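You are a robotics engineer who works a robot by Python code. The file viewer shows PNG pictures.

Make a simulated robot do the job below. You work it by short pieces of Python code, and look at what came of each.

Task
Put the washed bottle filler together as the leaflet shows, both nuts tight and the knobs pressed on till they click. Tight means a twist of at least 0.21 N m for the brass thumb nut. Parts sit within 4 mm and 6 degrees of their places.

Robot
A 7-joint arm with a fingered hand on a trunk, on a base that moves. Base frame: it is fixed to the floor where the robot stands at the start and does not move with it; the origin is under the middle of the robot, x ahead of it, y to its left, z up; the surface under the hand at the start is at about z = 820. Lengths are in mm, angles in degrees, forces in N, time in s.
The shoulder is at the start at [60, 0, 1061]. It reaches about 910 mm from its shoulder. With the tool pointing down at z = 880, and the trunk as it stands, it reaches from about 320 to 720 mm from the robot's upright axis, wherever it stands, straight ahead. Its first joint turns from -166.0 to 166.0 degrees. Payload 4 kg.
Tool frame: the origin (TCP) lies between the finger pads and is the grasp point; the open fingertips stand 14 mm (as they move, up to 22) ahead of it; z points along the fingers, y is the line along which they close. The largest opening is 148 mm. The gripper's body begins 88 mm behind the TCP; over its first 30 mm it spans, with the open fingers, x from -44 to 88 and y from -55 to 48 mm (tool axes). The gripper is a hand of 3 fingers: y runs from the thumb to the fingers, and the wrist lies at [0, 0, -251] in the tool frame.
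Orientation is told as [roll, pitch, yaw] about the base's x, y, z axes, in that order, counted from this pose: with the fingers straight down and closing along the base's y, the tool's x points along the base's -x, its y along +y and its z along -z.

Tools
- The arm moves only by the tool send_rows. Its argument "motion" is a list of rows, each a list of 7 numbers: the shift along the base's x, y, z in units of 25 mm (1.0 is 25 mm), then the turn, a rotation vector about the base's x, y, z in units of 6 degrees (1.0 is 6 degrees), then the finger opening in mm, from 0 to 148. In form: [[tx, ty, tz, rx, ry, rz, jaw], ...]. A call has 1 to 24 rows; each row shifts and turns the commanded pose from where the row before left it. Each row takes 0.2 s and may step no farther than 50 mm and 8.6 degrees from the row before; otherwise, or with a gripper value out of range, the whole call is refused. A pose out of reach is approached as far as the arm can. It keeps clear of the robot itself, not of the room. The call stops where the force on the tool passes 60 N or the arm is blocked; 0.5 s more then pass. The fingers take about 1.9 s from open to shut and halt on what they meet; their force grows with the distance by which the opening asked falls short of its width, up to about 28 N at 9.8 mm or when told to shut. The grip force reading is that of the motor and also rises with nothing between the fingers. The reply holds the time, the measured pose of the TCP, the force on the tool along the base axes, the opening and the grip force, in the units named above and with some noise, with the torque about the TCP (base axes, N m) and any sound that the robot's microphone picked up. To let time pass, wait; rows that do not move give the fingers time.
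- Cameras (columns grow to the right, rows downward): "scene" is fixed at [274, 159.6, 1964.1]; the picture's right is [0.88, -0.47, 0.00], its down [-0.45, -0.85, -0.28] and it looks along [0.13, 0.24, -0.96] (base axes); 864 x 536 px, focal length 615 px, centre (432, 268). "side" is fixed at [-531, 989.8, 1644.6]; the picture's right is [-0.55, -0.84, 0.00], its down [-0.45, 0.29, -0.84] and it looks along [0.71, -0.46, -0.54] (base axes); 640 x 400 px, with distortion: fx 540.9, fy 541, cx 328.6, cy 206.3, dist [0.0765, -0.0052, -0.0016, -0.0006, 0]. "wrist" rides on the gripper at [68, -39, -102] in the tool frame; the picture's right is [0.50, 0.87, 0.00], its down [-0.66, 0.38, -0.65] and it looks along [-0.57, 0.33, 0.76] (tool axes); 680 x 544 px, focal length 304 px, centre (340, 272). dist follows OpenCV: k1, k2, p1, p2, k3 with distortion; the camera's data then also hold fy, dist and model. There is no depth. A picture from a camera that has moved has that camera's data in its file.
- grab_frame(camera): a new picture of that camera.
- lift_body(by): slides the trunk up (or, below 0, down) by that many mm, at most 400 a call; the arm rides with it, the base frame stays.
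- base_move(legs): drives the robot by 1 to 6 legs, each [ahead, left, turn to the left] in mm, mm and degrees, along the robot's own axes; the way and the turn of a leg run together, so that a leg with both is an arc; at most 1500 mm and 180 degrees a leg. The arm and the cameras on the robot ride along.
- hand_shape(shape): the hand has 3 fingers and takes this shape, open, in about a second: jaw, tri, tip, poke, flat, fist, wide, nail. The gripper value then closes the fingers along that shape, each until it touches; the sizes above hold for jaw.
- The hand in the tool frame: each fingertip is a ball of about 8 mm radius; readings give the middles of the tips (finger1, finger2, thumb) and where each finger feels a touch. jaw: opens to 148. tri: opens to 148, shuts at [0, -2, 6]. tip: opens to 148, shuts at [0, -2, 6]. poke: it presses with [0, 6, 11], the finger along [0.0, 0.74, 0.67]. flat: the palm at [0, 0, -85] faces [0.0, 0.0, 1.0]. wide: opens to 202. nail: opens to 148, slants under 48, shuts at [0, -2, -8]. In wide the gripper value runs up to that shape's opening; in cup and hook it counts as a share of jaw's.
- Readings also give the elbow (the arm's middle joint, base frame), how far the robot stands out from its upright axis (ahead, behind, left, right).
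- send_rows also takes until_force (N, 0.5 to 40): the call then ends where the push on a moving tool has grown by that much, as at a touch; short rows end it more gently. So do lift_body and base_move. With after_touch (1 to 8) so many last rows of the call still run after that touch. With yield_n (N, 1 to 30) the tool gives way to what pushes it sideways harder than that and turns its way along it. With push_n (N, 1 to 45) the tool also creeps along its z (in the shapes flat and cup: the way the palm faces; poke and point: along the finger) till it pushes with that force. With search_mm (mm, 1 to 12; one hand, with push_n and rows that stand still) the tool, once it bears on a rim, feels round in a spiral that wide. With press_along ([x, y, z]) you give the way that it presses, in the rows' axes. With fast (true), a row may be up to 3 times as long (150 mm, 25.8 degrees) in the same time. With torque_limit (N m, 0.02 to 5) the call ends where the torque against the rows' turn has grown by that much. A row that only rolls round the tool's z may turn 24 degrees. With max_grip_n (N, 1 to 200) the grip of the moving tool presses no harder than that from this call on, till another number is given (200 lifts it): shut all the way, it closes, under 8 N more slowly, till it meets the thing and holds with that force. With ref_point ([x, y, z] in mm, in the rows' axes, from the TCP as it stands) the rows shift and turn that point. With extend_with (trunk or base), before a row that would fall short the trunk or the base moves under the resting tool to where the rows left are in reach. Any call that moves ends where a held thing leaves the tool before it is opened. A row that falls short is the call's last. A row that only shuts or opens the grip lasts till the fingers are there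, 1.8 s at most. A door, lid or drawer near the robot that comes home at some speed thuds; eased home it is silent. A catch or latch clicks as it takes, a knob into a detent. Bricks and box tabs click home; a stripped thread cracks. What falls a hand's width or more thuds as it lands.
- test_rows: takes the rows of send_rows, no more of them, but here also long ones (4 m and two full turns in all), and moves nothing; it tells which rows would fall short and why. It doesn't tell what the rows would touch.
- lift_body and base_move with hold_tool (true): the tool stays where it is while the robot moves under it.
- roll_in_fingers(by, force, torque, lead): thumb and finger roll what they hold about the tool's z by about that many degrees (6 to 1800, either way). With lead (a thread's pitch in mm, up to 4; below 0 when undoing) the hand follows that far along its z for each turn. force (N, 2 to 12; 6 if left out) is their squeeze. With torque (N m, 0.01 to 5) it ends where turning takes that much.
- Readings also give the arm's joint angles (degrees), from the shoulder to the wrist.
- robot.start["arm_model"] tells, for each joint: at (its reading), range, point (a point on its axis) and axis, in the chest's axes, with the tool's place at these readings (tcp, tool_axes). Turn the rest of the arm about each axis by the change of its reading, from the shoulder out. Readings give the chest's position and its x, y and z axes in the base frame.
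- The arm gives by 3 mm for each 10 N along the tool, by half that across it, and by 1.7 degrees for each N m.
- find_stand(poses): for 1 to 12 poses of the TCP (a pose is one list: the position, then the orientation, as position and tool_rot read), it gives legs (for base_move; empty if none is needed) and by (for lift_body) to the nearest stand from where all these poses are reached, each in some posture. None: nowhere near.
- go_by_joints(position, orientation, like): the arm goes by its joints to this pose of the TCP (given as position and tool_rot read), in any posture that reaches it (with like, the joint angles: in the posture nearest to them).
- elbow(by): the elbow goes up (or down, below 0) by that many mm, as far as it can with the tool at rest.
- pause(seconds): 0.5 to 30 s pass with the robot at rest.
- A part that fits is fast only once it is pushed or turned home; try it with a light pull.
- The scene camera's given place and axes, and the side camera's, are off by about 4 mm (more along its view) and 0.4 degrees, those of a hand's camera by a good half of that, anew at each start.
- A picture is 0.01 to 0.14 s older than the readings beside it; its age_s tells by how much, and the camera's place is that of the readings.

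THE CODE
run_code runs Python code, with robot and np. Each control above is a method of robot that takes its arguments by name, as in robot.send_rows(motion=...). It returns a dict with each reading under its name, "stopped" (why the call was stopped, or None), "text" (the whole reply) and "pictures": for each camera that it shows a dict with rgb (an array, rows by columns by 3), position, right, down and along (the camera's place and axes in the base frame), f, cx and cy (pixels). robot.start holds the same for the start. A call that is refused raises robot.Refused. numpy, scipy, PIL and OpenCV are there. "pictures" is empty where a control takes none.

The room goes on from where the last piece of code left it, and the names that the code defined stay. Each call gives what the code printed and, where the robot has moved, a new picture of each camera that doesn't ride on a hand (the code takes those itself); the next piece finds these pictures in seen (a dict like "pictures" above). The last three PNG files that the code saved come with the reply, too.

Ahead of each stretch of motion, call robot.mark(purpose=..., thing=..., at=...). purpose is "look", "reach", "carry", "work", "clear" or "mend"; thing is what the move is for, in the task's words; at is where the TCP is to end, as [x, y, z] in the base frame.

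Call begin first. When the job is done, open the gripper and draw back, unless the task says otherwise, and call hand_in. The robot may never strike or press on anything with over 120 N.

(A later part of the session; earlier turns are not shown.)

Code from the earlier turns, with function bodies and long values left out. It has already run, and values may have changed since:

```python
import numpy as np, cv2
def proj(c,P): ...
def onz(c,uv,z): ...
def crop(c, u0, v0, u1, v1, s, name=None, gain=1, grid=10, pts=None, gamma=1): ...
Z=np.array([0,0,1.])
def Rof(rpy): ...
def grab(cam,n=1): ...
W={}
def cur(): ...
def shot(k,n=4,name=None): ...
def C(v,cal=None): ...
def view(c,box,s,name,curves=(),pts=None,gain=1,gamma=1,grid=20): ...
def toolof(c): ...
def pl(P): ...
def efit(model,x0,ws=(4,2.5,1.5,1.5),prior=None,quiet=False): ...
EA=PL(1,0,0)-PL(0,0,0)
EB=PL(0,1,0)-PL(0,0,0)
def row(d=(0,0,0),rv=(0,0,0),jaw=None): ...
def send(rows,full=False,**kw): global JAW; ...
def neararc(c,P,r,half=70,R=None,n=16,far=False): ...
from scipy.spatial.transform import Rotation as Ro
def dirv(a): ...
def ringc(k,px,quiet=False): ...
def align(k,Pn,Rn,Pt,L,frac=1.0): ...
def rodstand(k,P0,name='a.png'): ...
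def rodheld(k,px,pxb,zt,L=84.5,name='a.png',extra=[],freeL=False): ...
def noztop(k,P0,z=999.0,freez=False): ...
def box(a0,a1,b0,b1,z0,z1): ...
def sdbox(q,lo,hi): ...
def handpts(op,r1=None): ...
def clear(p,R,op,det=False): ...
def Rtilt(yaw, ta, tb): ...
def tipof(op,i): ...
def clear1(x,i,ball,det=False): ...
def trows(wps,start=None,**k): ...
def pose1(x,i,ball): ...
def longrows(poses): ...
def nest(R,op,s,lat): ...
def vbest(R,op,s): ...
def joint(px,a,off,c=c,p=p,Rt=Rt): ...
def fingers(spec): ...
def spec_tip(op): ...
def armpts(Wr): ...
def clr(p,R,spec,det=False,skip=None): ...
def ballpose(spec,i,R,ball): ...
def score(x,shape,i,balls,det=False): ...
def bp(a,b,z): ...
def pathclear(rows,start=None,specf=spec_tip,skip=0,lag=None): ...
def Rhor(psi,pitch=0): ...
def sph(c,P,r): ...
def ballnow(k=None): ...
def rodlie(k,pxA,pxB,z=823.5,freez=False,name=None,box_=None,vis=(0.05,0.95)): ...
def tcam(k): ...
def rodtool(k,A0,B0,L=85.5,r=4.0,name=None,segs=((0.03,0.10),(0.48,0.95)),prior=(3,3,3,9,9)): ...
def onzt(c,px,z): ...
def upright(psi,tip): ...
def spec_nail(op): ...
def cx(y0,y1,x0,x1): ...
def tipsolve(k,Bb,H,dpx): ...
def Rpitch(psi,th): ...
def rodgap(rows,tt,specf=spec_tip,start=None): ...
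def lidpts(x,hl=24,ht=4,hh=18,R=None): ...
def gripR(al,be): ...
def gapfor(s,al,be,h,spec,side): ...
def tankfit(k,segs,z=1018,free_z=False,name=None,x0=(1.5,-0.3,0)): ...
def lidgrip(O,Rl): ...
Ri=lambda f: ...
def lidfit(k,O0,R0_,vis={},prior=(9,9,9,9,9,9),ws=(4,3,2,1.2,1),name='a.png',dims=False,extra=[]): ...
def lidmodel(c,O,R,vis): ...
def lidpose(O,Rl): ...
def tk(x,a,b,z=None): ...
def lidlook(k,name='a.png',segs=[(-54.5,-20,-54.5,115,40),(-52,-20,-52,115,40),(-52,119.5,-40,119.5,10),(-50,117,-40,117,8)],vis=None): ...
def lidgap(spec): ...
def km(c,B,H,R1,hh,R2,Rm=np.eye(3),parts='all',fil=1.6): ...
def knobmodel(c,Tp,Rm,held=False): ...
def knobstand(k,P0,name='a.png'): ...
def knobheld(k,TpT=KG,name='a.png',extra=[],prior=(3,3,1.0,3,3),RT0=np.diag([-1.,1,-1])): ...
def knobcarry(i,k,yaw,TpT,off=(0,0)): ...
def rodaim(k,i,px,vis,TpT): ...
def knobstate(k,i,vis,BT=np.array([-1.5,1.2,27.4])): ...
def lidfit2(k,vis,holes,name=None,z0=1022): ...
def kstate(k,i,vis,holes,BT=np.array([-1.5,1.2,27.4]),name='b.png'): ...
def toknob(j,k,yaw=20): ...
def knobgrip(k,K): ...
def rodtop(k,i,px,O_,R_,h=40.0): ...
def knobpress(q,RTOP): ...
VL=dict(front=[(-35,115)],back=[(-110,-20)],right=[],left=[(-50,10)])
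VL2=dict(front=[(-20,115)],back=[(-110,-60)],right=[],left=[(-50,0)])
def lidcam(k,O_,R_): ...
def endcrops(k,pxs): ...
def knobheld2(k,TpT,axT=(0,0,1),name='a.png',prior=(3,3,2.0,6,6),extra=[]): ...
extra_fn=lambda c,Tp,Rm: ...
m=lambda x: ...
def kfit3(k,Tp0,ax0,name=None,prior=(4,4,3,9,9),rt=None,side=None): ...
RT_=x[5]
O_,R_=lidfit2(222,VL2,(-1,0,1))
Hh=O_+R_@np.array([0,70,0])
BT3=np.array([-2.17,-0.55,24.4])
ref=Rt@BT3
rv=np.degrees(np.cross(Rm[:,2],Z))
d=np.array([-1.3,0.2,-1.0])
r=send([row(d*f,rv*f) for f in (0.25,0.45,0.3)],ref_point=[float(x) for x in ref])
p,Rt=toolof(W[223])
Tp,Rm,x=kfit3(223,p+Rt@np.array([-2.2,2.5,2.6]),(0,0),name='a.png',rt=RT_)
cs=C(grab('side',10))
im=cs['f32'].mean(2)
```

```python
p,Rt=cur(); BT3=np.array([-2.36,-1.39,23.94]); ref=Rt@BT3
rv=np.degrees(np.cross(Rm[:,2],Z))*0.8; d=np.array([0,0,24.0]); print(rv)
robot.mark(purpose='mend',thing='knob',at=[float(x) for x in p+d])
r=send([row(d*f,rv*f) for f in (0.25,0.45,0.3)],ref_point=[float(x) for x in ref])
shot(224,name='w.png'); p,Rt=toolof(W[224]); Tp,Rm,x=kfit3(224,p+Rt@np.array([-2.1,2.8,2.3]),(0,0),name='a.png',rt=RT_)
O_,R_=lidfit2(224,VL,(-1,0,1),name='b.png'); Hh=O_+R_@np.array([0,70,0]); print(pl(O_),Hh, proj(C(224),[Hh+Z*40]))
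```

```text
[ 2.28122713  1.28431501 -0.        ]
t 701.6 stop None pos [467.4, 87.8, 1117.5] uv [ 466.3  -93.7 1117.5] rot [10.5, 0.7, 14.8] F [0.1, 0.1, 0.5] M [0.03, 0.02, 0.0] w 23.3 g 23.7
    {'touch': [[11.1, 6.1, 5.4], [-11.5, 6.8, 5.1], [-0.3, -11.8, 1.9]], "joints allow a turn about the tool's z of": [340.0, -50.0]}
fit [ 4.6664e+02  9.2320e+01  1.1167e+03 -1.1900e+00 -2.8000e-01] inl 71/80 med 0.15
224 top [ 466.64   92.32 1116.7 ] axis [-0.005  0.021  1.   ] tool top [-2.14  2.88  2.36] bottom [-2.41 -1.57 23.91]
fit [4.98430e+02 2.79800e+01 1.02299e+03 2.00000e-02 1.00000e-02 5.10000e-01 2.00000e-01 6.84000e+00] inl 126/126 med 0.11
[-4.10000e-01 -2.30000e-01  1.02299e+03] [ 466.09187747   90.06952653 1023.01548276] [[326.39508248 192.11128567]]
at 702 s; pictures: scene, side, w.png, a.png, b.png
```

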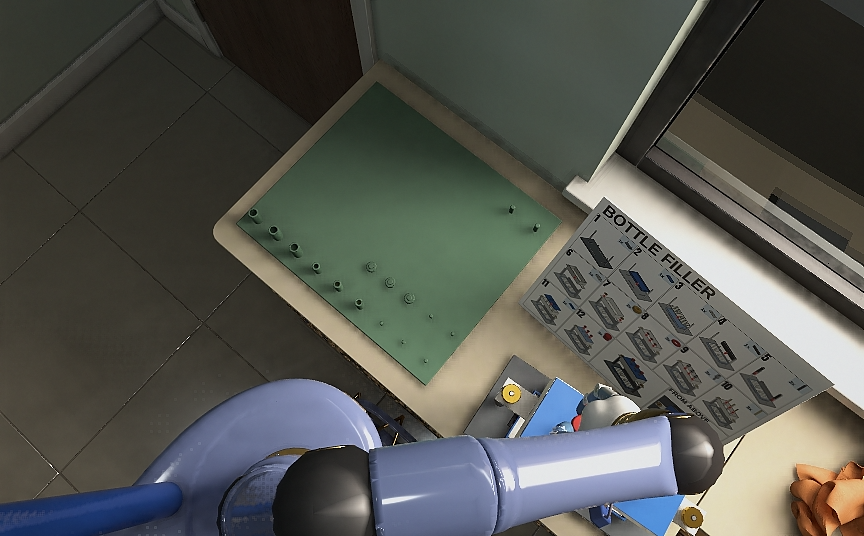

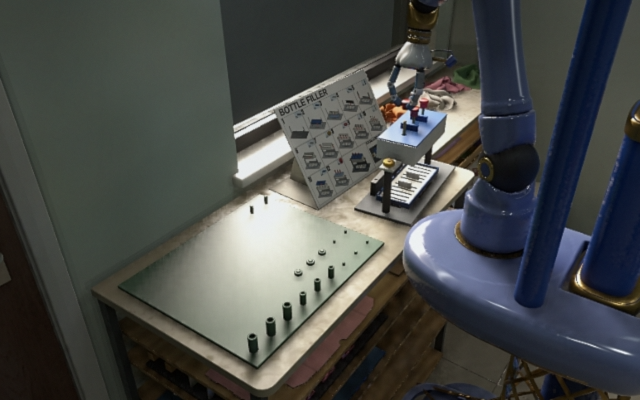

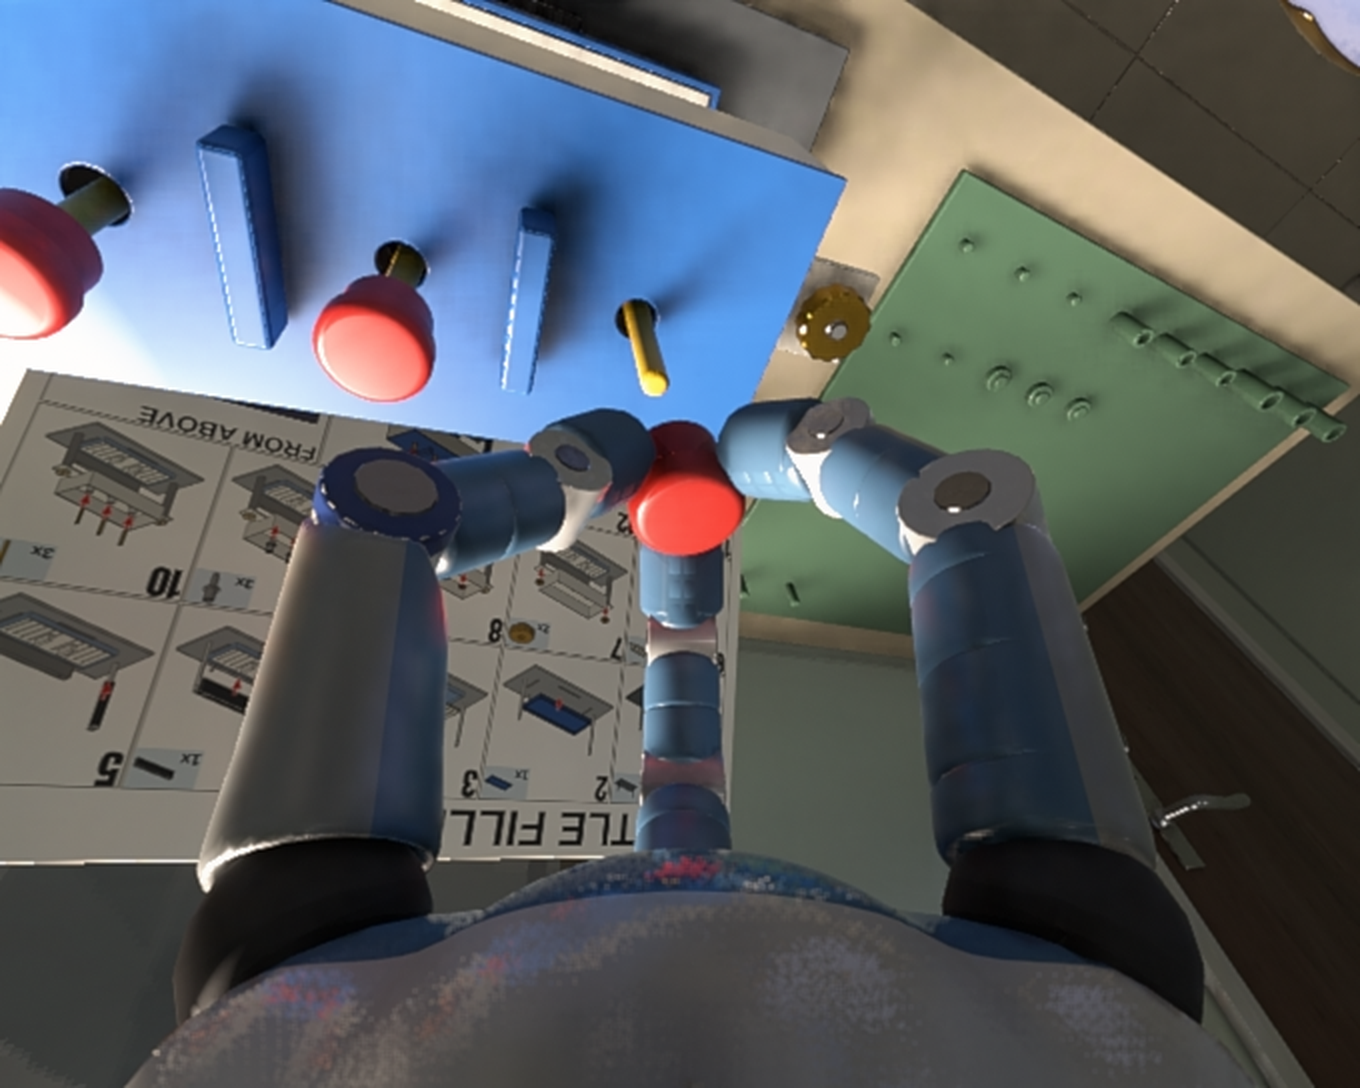

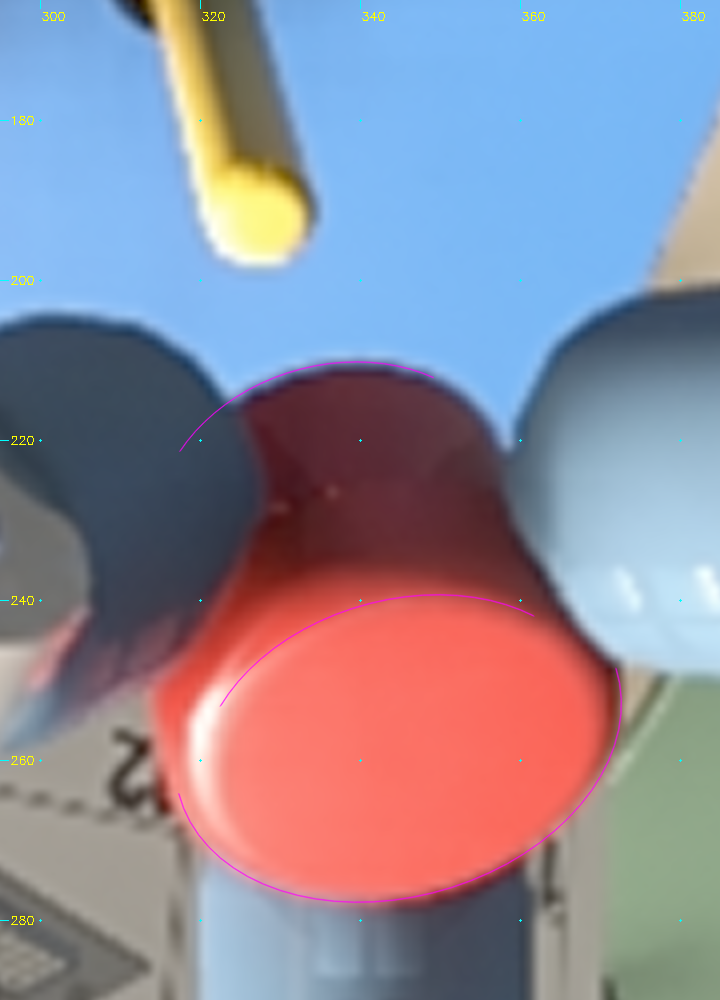

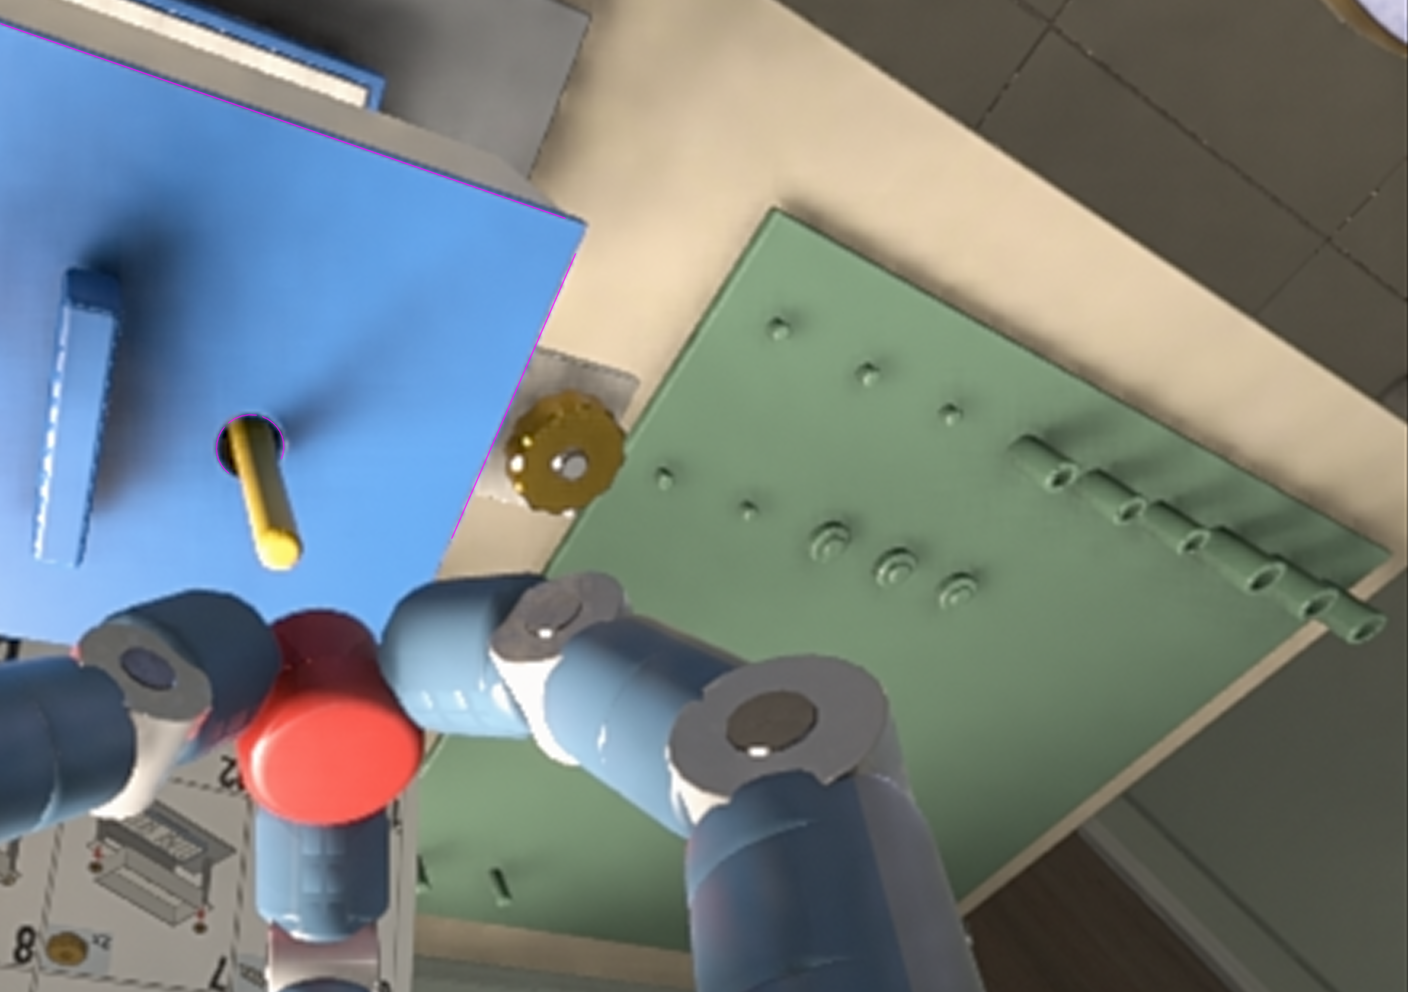

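```python
RTOP,Hh=rodtop(224,0,(327.5,192),O_,R_,h=40.4)
BT3=np.array([-2.4,-1.5,23.9]); B=p+Rt@BT3; tgt=Hh+R_@RTOP+Z*3; d=tgt-B; print(d)
robot.mark(purpose='mend',thing='knob',at=[float(x) for x in cur()[0]+d-Z*16])
r=send([row(d*np.array([.6,.6,.25])),row(d*np.array([.4,.4,.45])),row(d*np.array([0,0,.3]))])
q=kstate(225,0,VL2,(-1,0,1),BT3); print(RTOP-q)
p,Rt=toolof(W[225]); Tp,Rm,x=kfit3(225,p+Rt@np.array([-2.1,2.8,2.3]),(0,0),name='a.png',rt=RT_)
cs=C(grab('side',10)); crop(cs,392,100,418,140,26,'w.png',grid=5,gamma=0.7);
```

```text
fit [465.93  91.03 465.55  90.33   3.99] inl 44/40 med 0.07
rod top rel. hole [ 0.29768821  0.93851341 40.39964626]
[ -0.78416106  -0.90210485 -28.30479719]
t 702.6 stop None pos [468.2, 86.3, 1089.3] uv [ 466.4  -95.4 1089.3] rot [10.5, 0.7, 14.8] F [0.4, -0.1, -0.4] M [-0.01, -0.02, -0.03] w 23.3 g 23.8
    {'touch': [[10.6, 7.2, 5.5], [-11.7, 6.7, 5.1], [0.2, -11.9, 2.8]], "joints allow a turn about the tool's z of": [340.0, -50.0]}
fit [4.99560e+02 2.81000e+01 1.02308e+03 2.00000e-02 1.00000e-02 4.30000e-01 2.90000e-01 6.86000e+00] inl 125/126 med 0.08
knob bottom rel. hole [ 0.61316729 -0.7143671  44.18679924]
[-0.31547908  1.65288052 -3.78715299]
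fit [ 4.67960e+02  9.02400e+01  1.08937e+03 -1.59000e+00 -5.30000e-01] inl 75/80 med 0.17
225 top [ 467.96   90.24 1089.37] axis [-0.009  0.028  1.   ] tool top [-2.01  2.97  2.28] bottom [-2.32 -1.7  23.78]
at 703 s; pictures: scene, side, b.png, a.png, w.png
```

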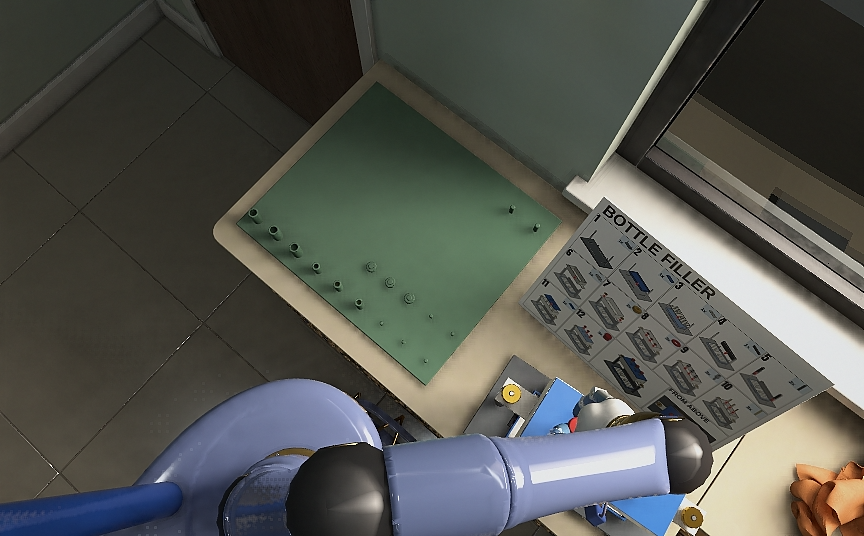

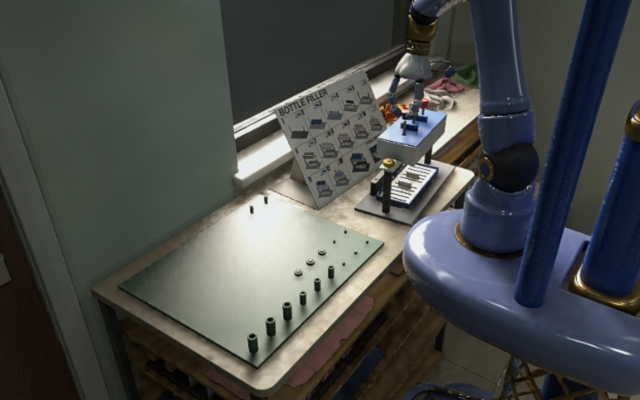

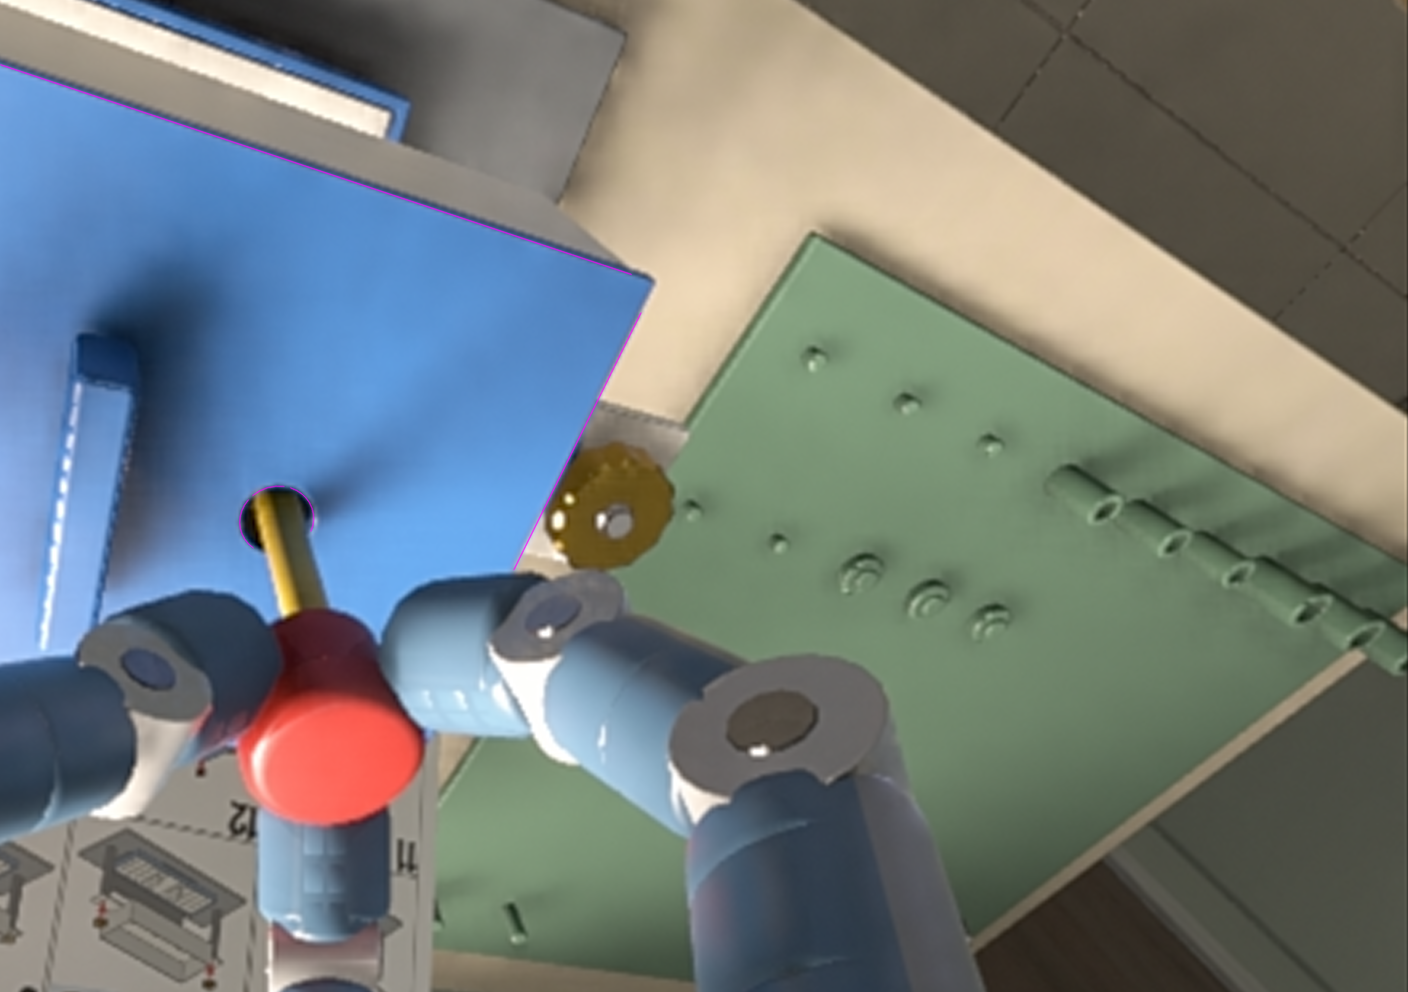

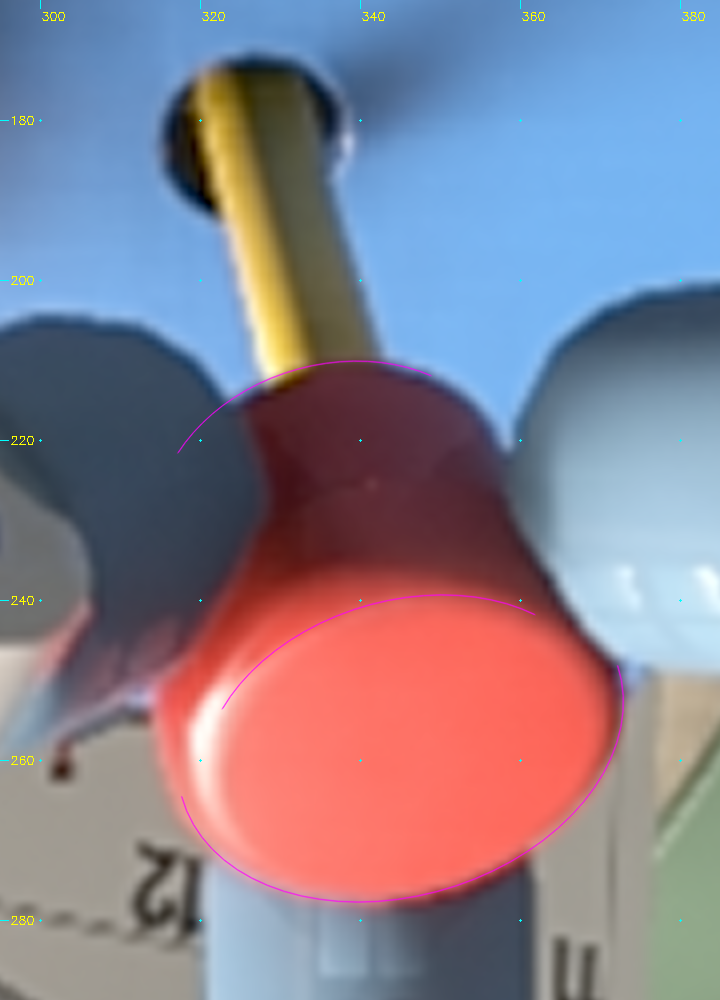

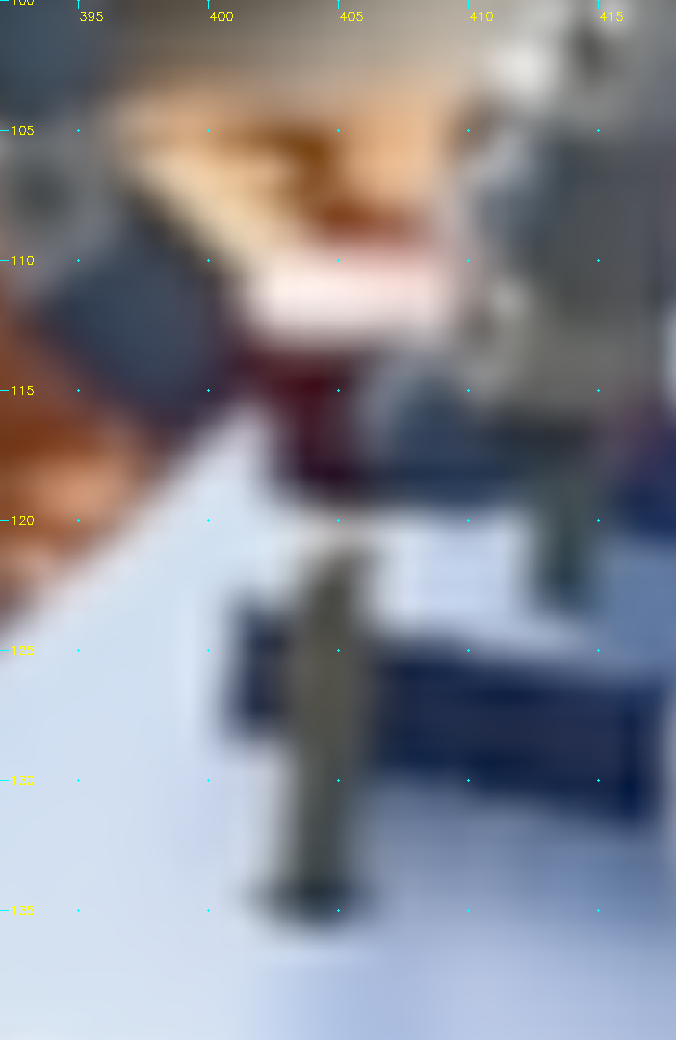

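```python
d=RTOP-q; dd=EA*d[0]+EB*d[1]+0.4*dirv(50)
robot.mark(purpose='work',thing='knob',at=[float(x) for x in cur()[0]+dd-Z*17.5])
rows=[row(dd+[0,0,-1.8])]+[row((0,0,-2))]*2+[row((0,0,-3))]*3+[row((0,0,-2))]*5
r=send(rows,until_force=13); print('heard',r.get('heard'),r['fingertips'])
q=kstate(226,0,VL2,(-1,0,1),BT3)
p,Rt=toolof(W[226]); Tp,Rm,x=kfit3(226,p+Rt@np.array([-2.1,2.8,2.3]),(0,0),name='a.png',rt=RT_)
```

```text
t 705.3 stop None pos [467.1, 86.9, 1066.8] uv [ 465.6  -94.4 1066.8] rot [10.4, 0.6, 14.8] F [0.5, 0.0, 6.5] M [-0.06, -0.02, -0.02] w 23.4 g 25.2
    {'touch': [[8.9, 5.7, 2.2], [-10.4, 7.2, 2.6], [-1.2, -10.3, 3.6]], "joints allow a turn about the tool's z of": [340.0, -50.0]}
heard None [[13.3, 7.1, 4.4], [-12.6, 9.9, 3.5], [-0.9, -14.9, 3.7]]
fit [ 5.0030e+02  2.6980e+01  1.0233e+03  2.0000e-01 -1.4000e-01  4.7000e-01  2.6000e-01  6.8700e+00] inl 101/126 med 0.09
knob bottom rel. hole [ 0.86773542  0.54022651 21.08033738]
fit [ 467.72   87.87 1069.93    1.85    4.15] inl 26/80 med 0.22
226 top [ 467.72   87.87 1069.93] axis [ 0.072 -0.032  0.997] tool top [-0.9   1.31 -1.4 ] bottom [ 0.24 -1.55 20.38]
at 705 s; pictures: scene, side, b.png, a.png
```

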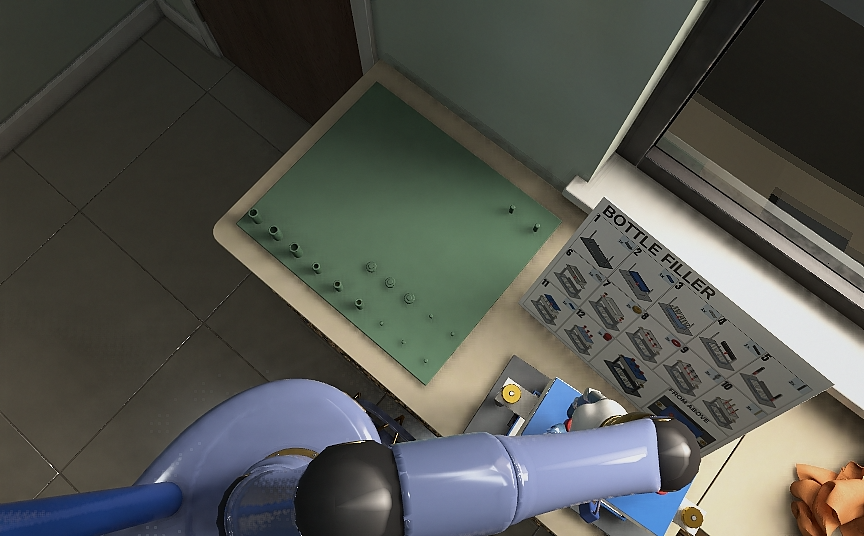

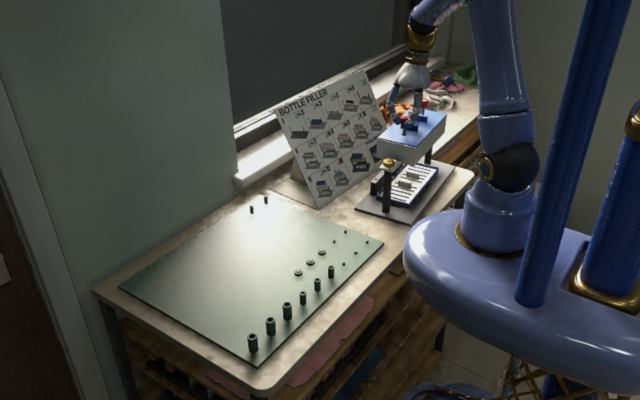

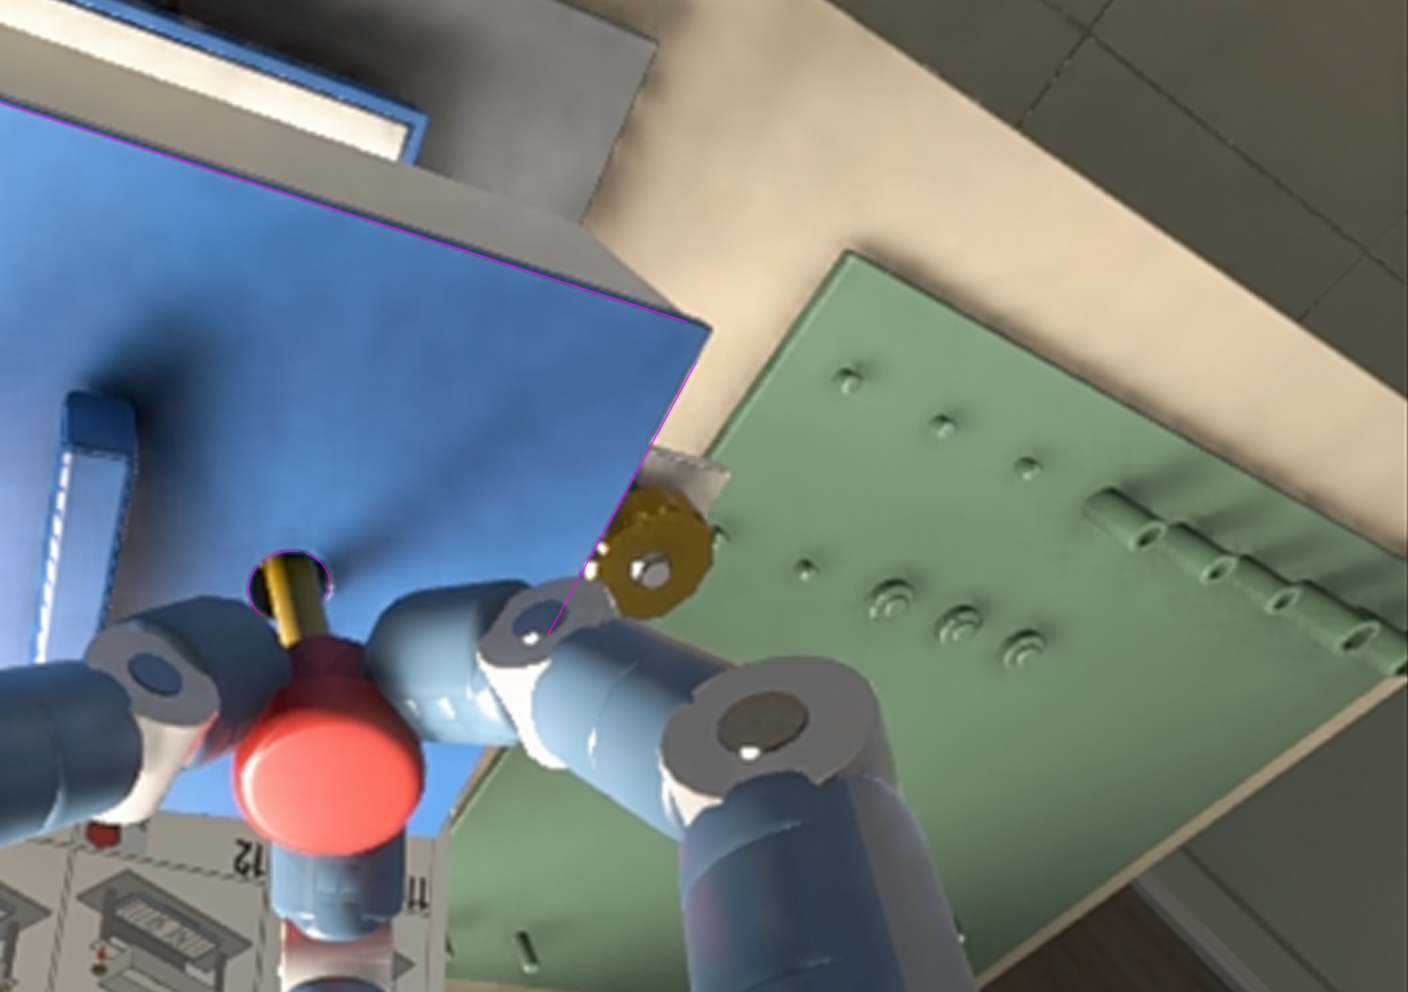

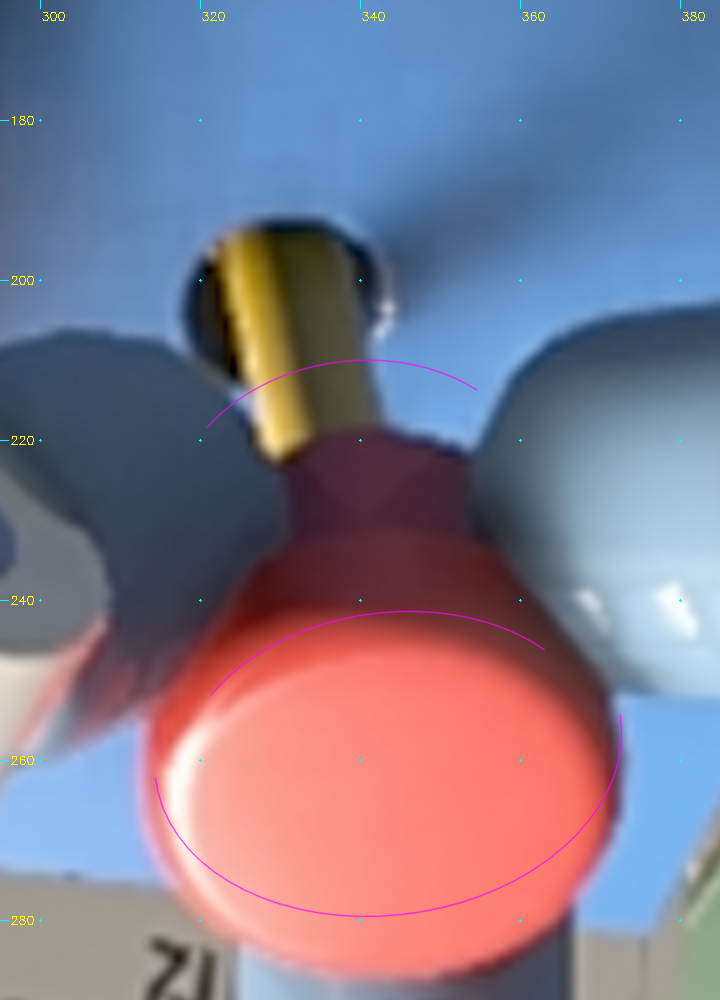

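```python
robot.mark(purpose='work',thing='knob',at=[467,90,1085])
r=send([row(jaw=36)])
p0,Ra=cur(); Rg=Rof([0,0,15]); rv=np.degrees(Ro.from_matrix(Rg@Ra.T).as_rotvec()); d=np.array([467.2,89.6,1092])-p0
r=send([row(d*np.array([.1,.1,.2]),rv*0.2),row(d*np.array([.3,.3,.3]),rv*0.3),row(d*np.array([.35,.35,.3]),rv*0.3),row(d*np.array([.25,.25,.2]),rv*0.2)])
shot(227,name='w.png'); p,Rt=toolof(W[227])
O_,R_=lidfit2(227,VL2,(-1,0,1)); Hh=O_+R_@np.array([0,70,0]); print(pl(O_),Hh,p)
Tp,Rm,x=kfit3(227,Hh+[0.3,1,47.5],(0,0),name='a.png',rt=RT_,prior=(5,5,1,4,4))
```

```text
t 707.0 stop None pos [467.0, 87.1, 1066.5] uv [ 465.6  -94.2 1066.5] rot [10.5, 0.7, 14.8] F [-0.3, -0.4, 0.2] M [-0.01, 0.01, 0.0] w 36.1 g 0.0
    {'mean force': [-0.02, -0.28, 0.98], "joints allow a turn about the tool's z of": [350.0, -50.0]}
t 708.4 stop None pos [466.1, 89.9, 1089.4] uv [ 465.8  -91.3 1089.4] rot [0.2, -0.2, 15.0] F [0.2, -0.1, -0.1] M [0.0, -0.02, -0.01] w 36.1 g 0.1
    {"joints allow a turn about the tool's z of": [340.0, -50.0]}
fit [ 4.99470e+02  2.80400e+01  1.02215e+03 -8.00000e-02  1.50000e-01  4.20000e-01  3.70000e-01  6.87000e+00] inl 119/126 med 0.07
[ 5.50000e-01 -6.50000e-01  1.02215e+03] [ 467.23496779   90.18009839 1022.14425692] [ 464.90722083   91.42347504 1090.60914867]
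fit [ 469.6    89.08 1069.36   -2.45   -2.9 ] inl 49/80 med 0.14
227 top [ 469.6    89.08 1069.36] axis [-0.051  0.043  0.998] tool top [-3.81 -3.56 21.26] bottom [-4.51 -4.83 43.21]
at 708 s; pictures: scene, side, w.png, a.png
```

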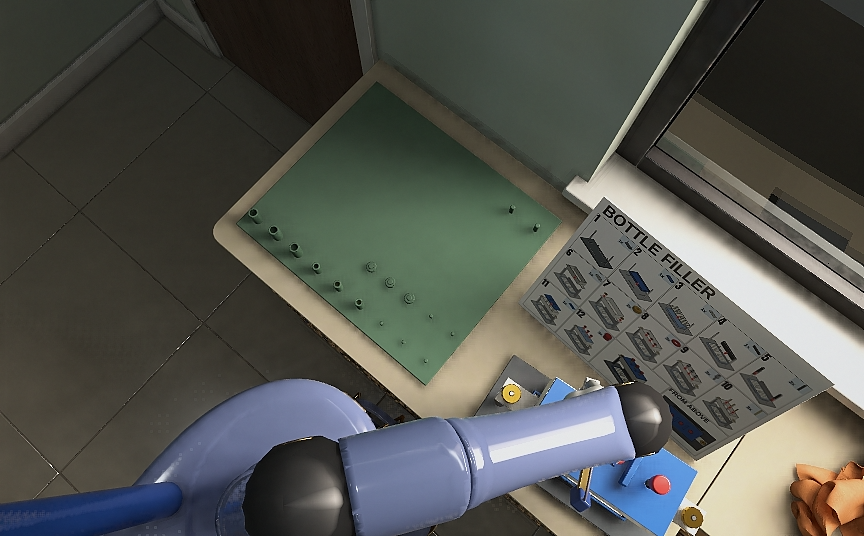

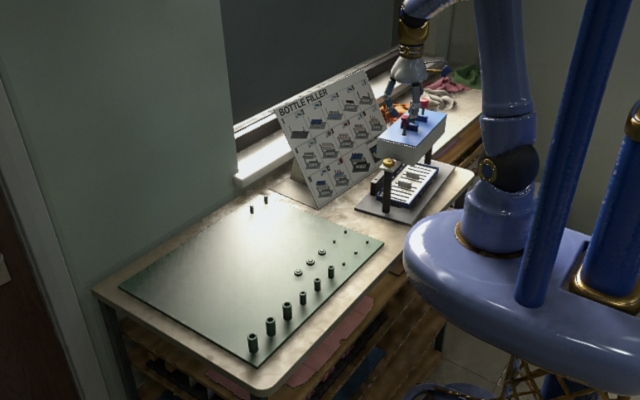

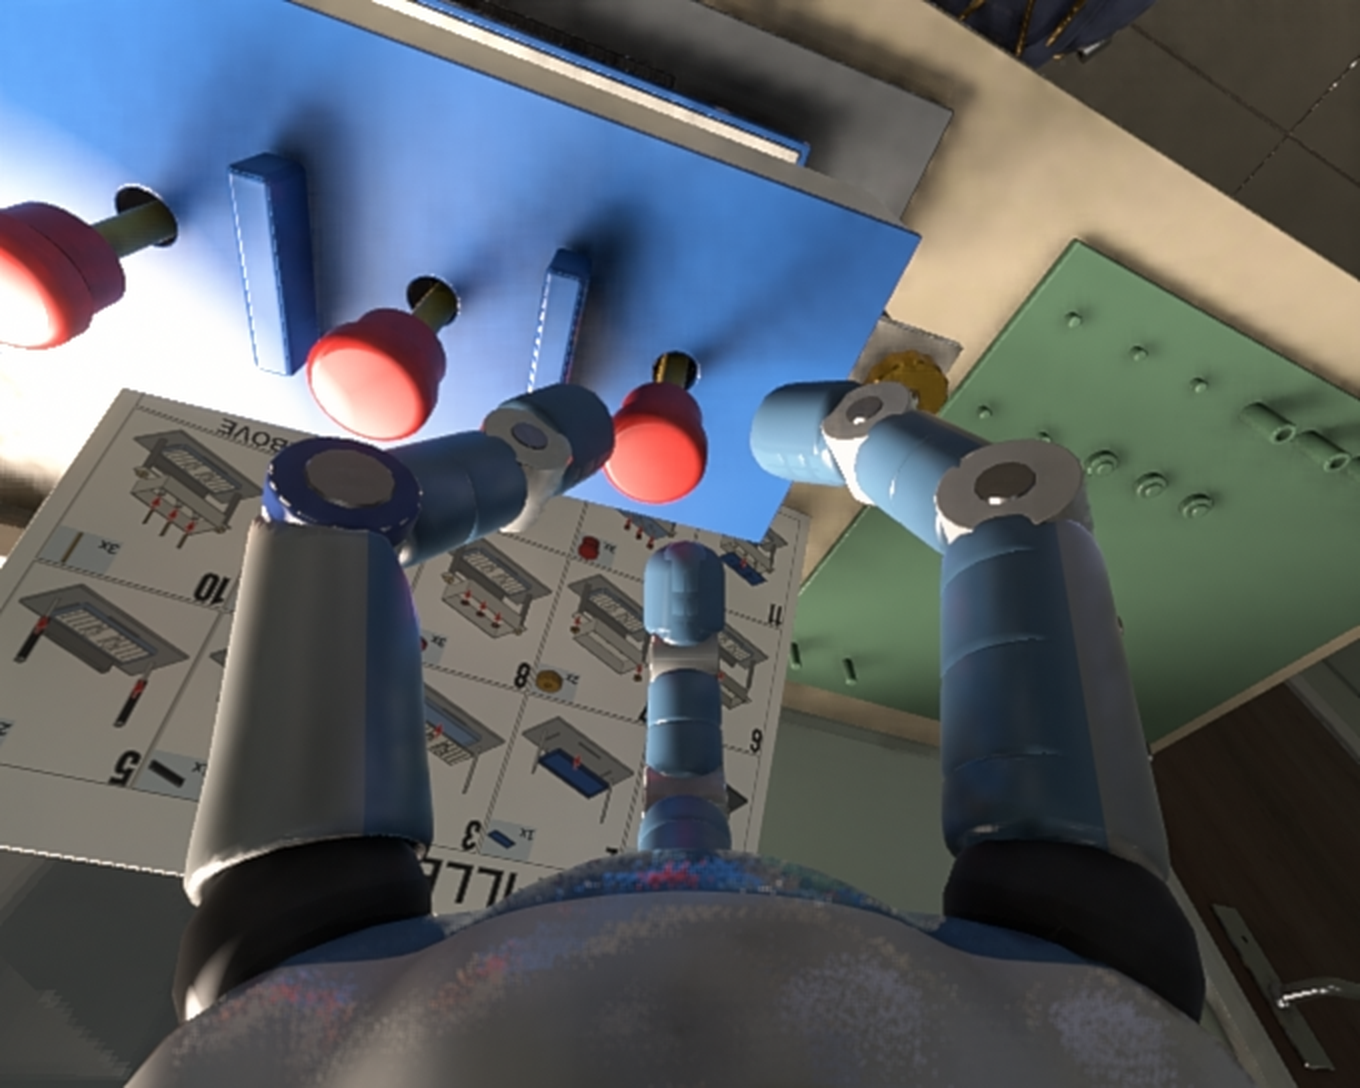

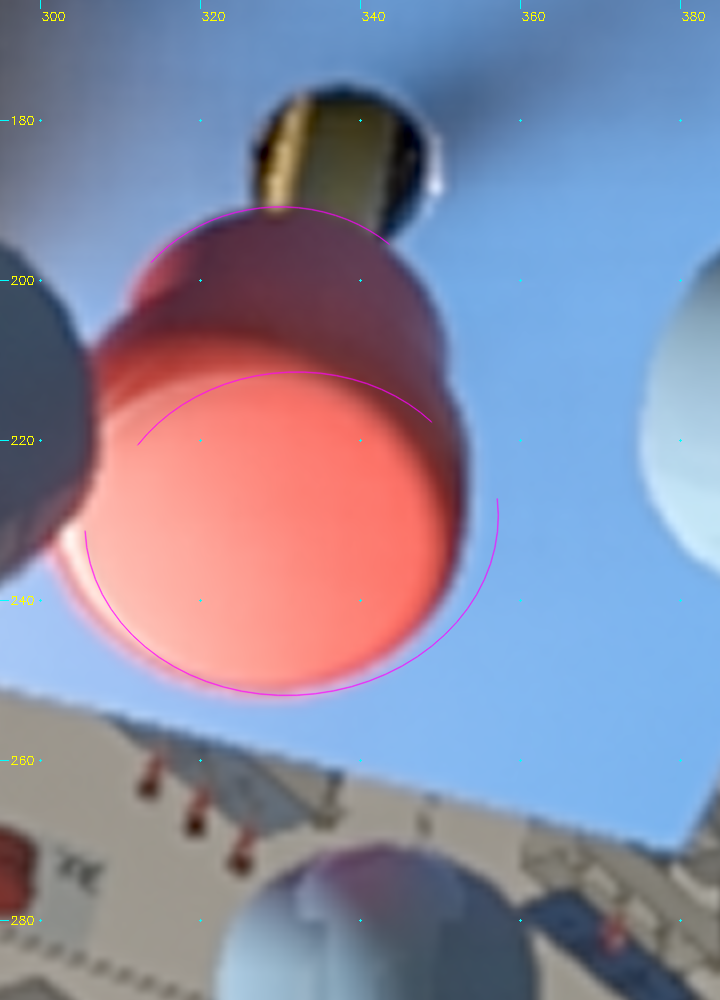

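```python
K0=onz(C(227),(327.5,231),1069.8)
Tp,Rm,x=kfit3(227,K0,(2,2),name='a.png',rt=RT_,prior=(5,5,1,4,4)); print(R_.T@(Tp-Hh))
d=Tp-(p+Rt@np.array([-1.5,0.3,0])); d[2]=0; print(d)
assert np.linalg.norm(d)<9
robot.mark(purpose='work',thing='knob',at=[float(x) for x in cur()[0]+d-Z*6])
r=send([row(d*0.5+Z*0.5,jaw=20),row(d*0.5,jaw=4),row(jaw=0)],max_grip_n=12); print(r['fingertips'])
shot(228); crop(C(228),280,160,400,290,8,'b.png',grid=20,gamma=0.7);
```

```text
fit [ 471.9    88.33 1067.22    2.3     1.94] inl 72/80 med 0.16
227 top [ 471.9    88.33 1067.22] axis [ 0.034 -0.04   0.999] tool top [-5.81 -4.88 23.4 ] bottom [-5.2  -3.91 45.37]
[ 3.14989629 -3.7903455  45.08625407]
[ 5.61928658 -3.7729134   0.        ]
t 710.2 stop None pos [472.2, 86.7, 1091.0] uv [ 470.3  -96.5 1091. ] rot [0.2, -0.2, 15.0] F [-1.0, -0.5, 1.9] M [0.0, 0.02, -0.02] w 0.9 g 7.8
    {"joints allow a turn about the tool's z of": [340.0, -50.0]}
[[5.8, 3.5, 5.9], [-8.7, 5.0, 4.6], [0.5, -6.2, 4.8]]
at 710 s; pictures: scene, side, a.png, b.png
```

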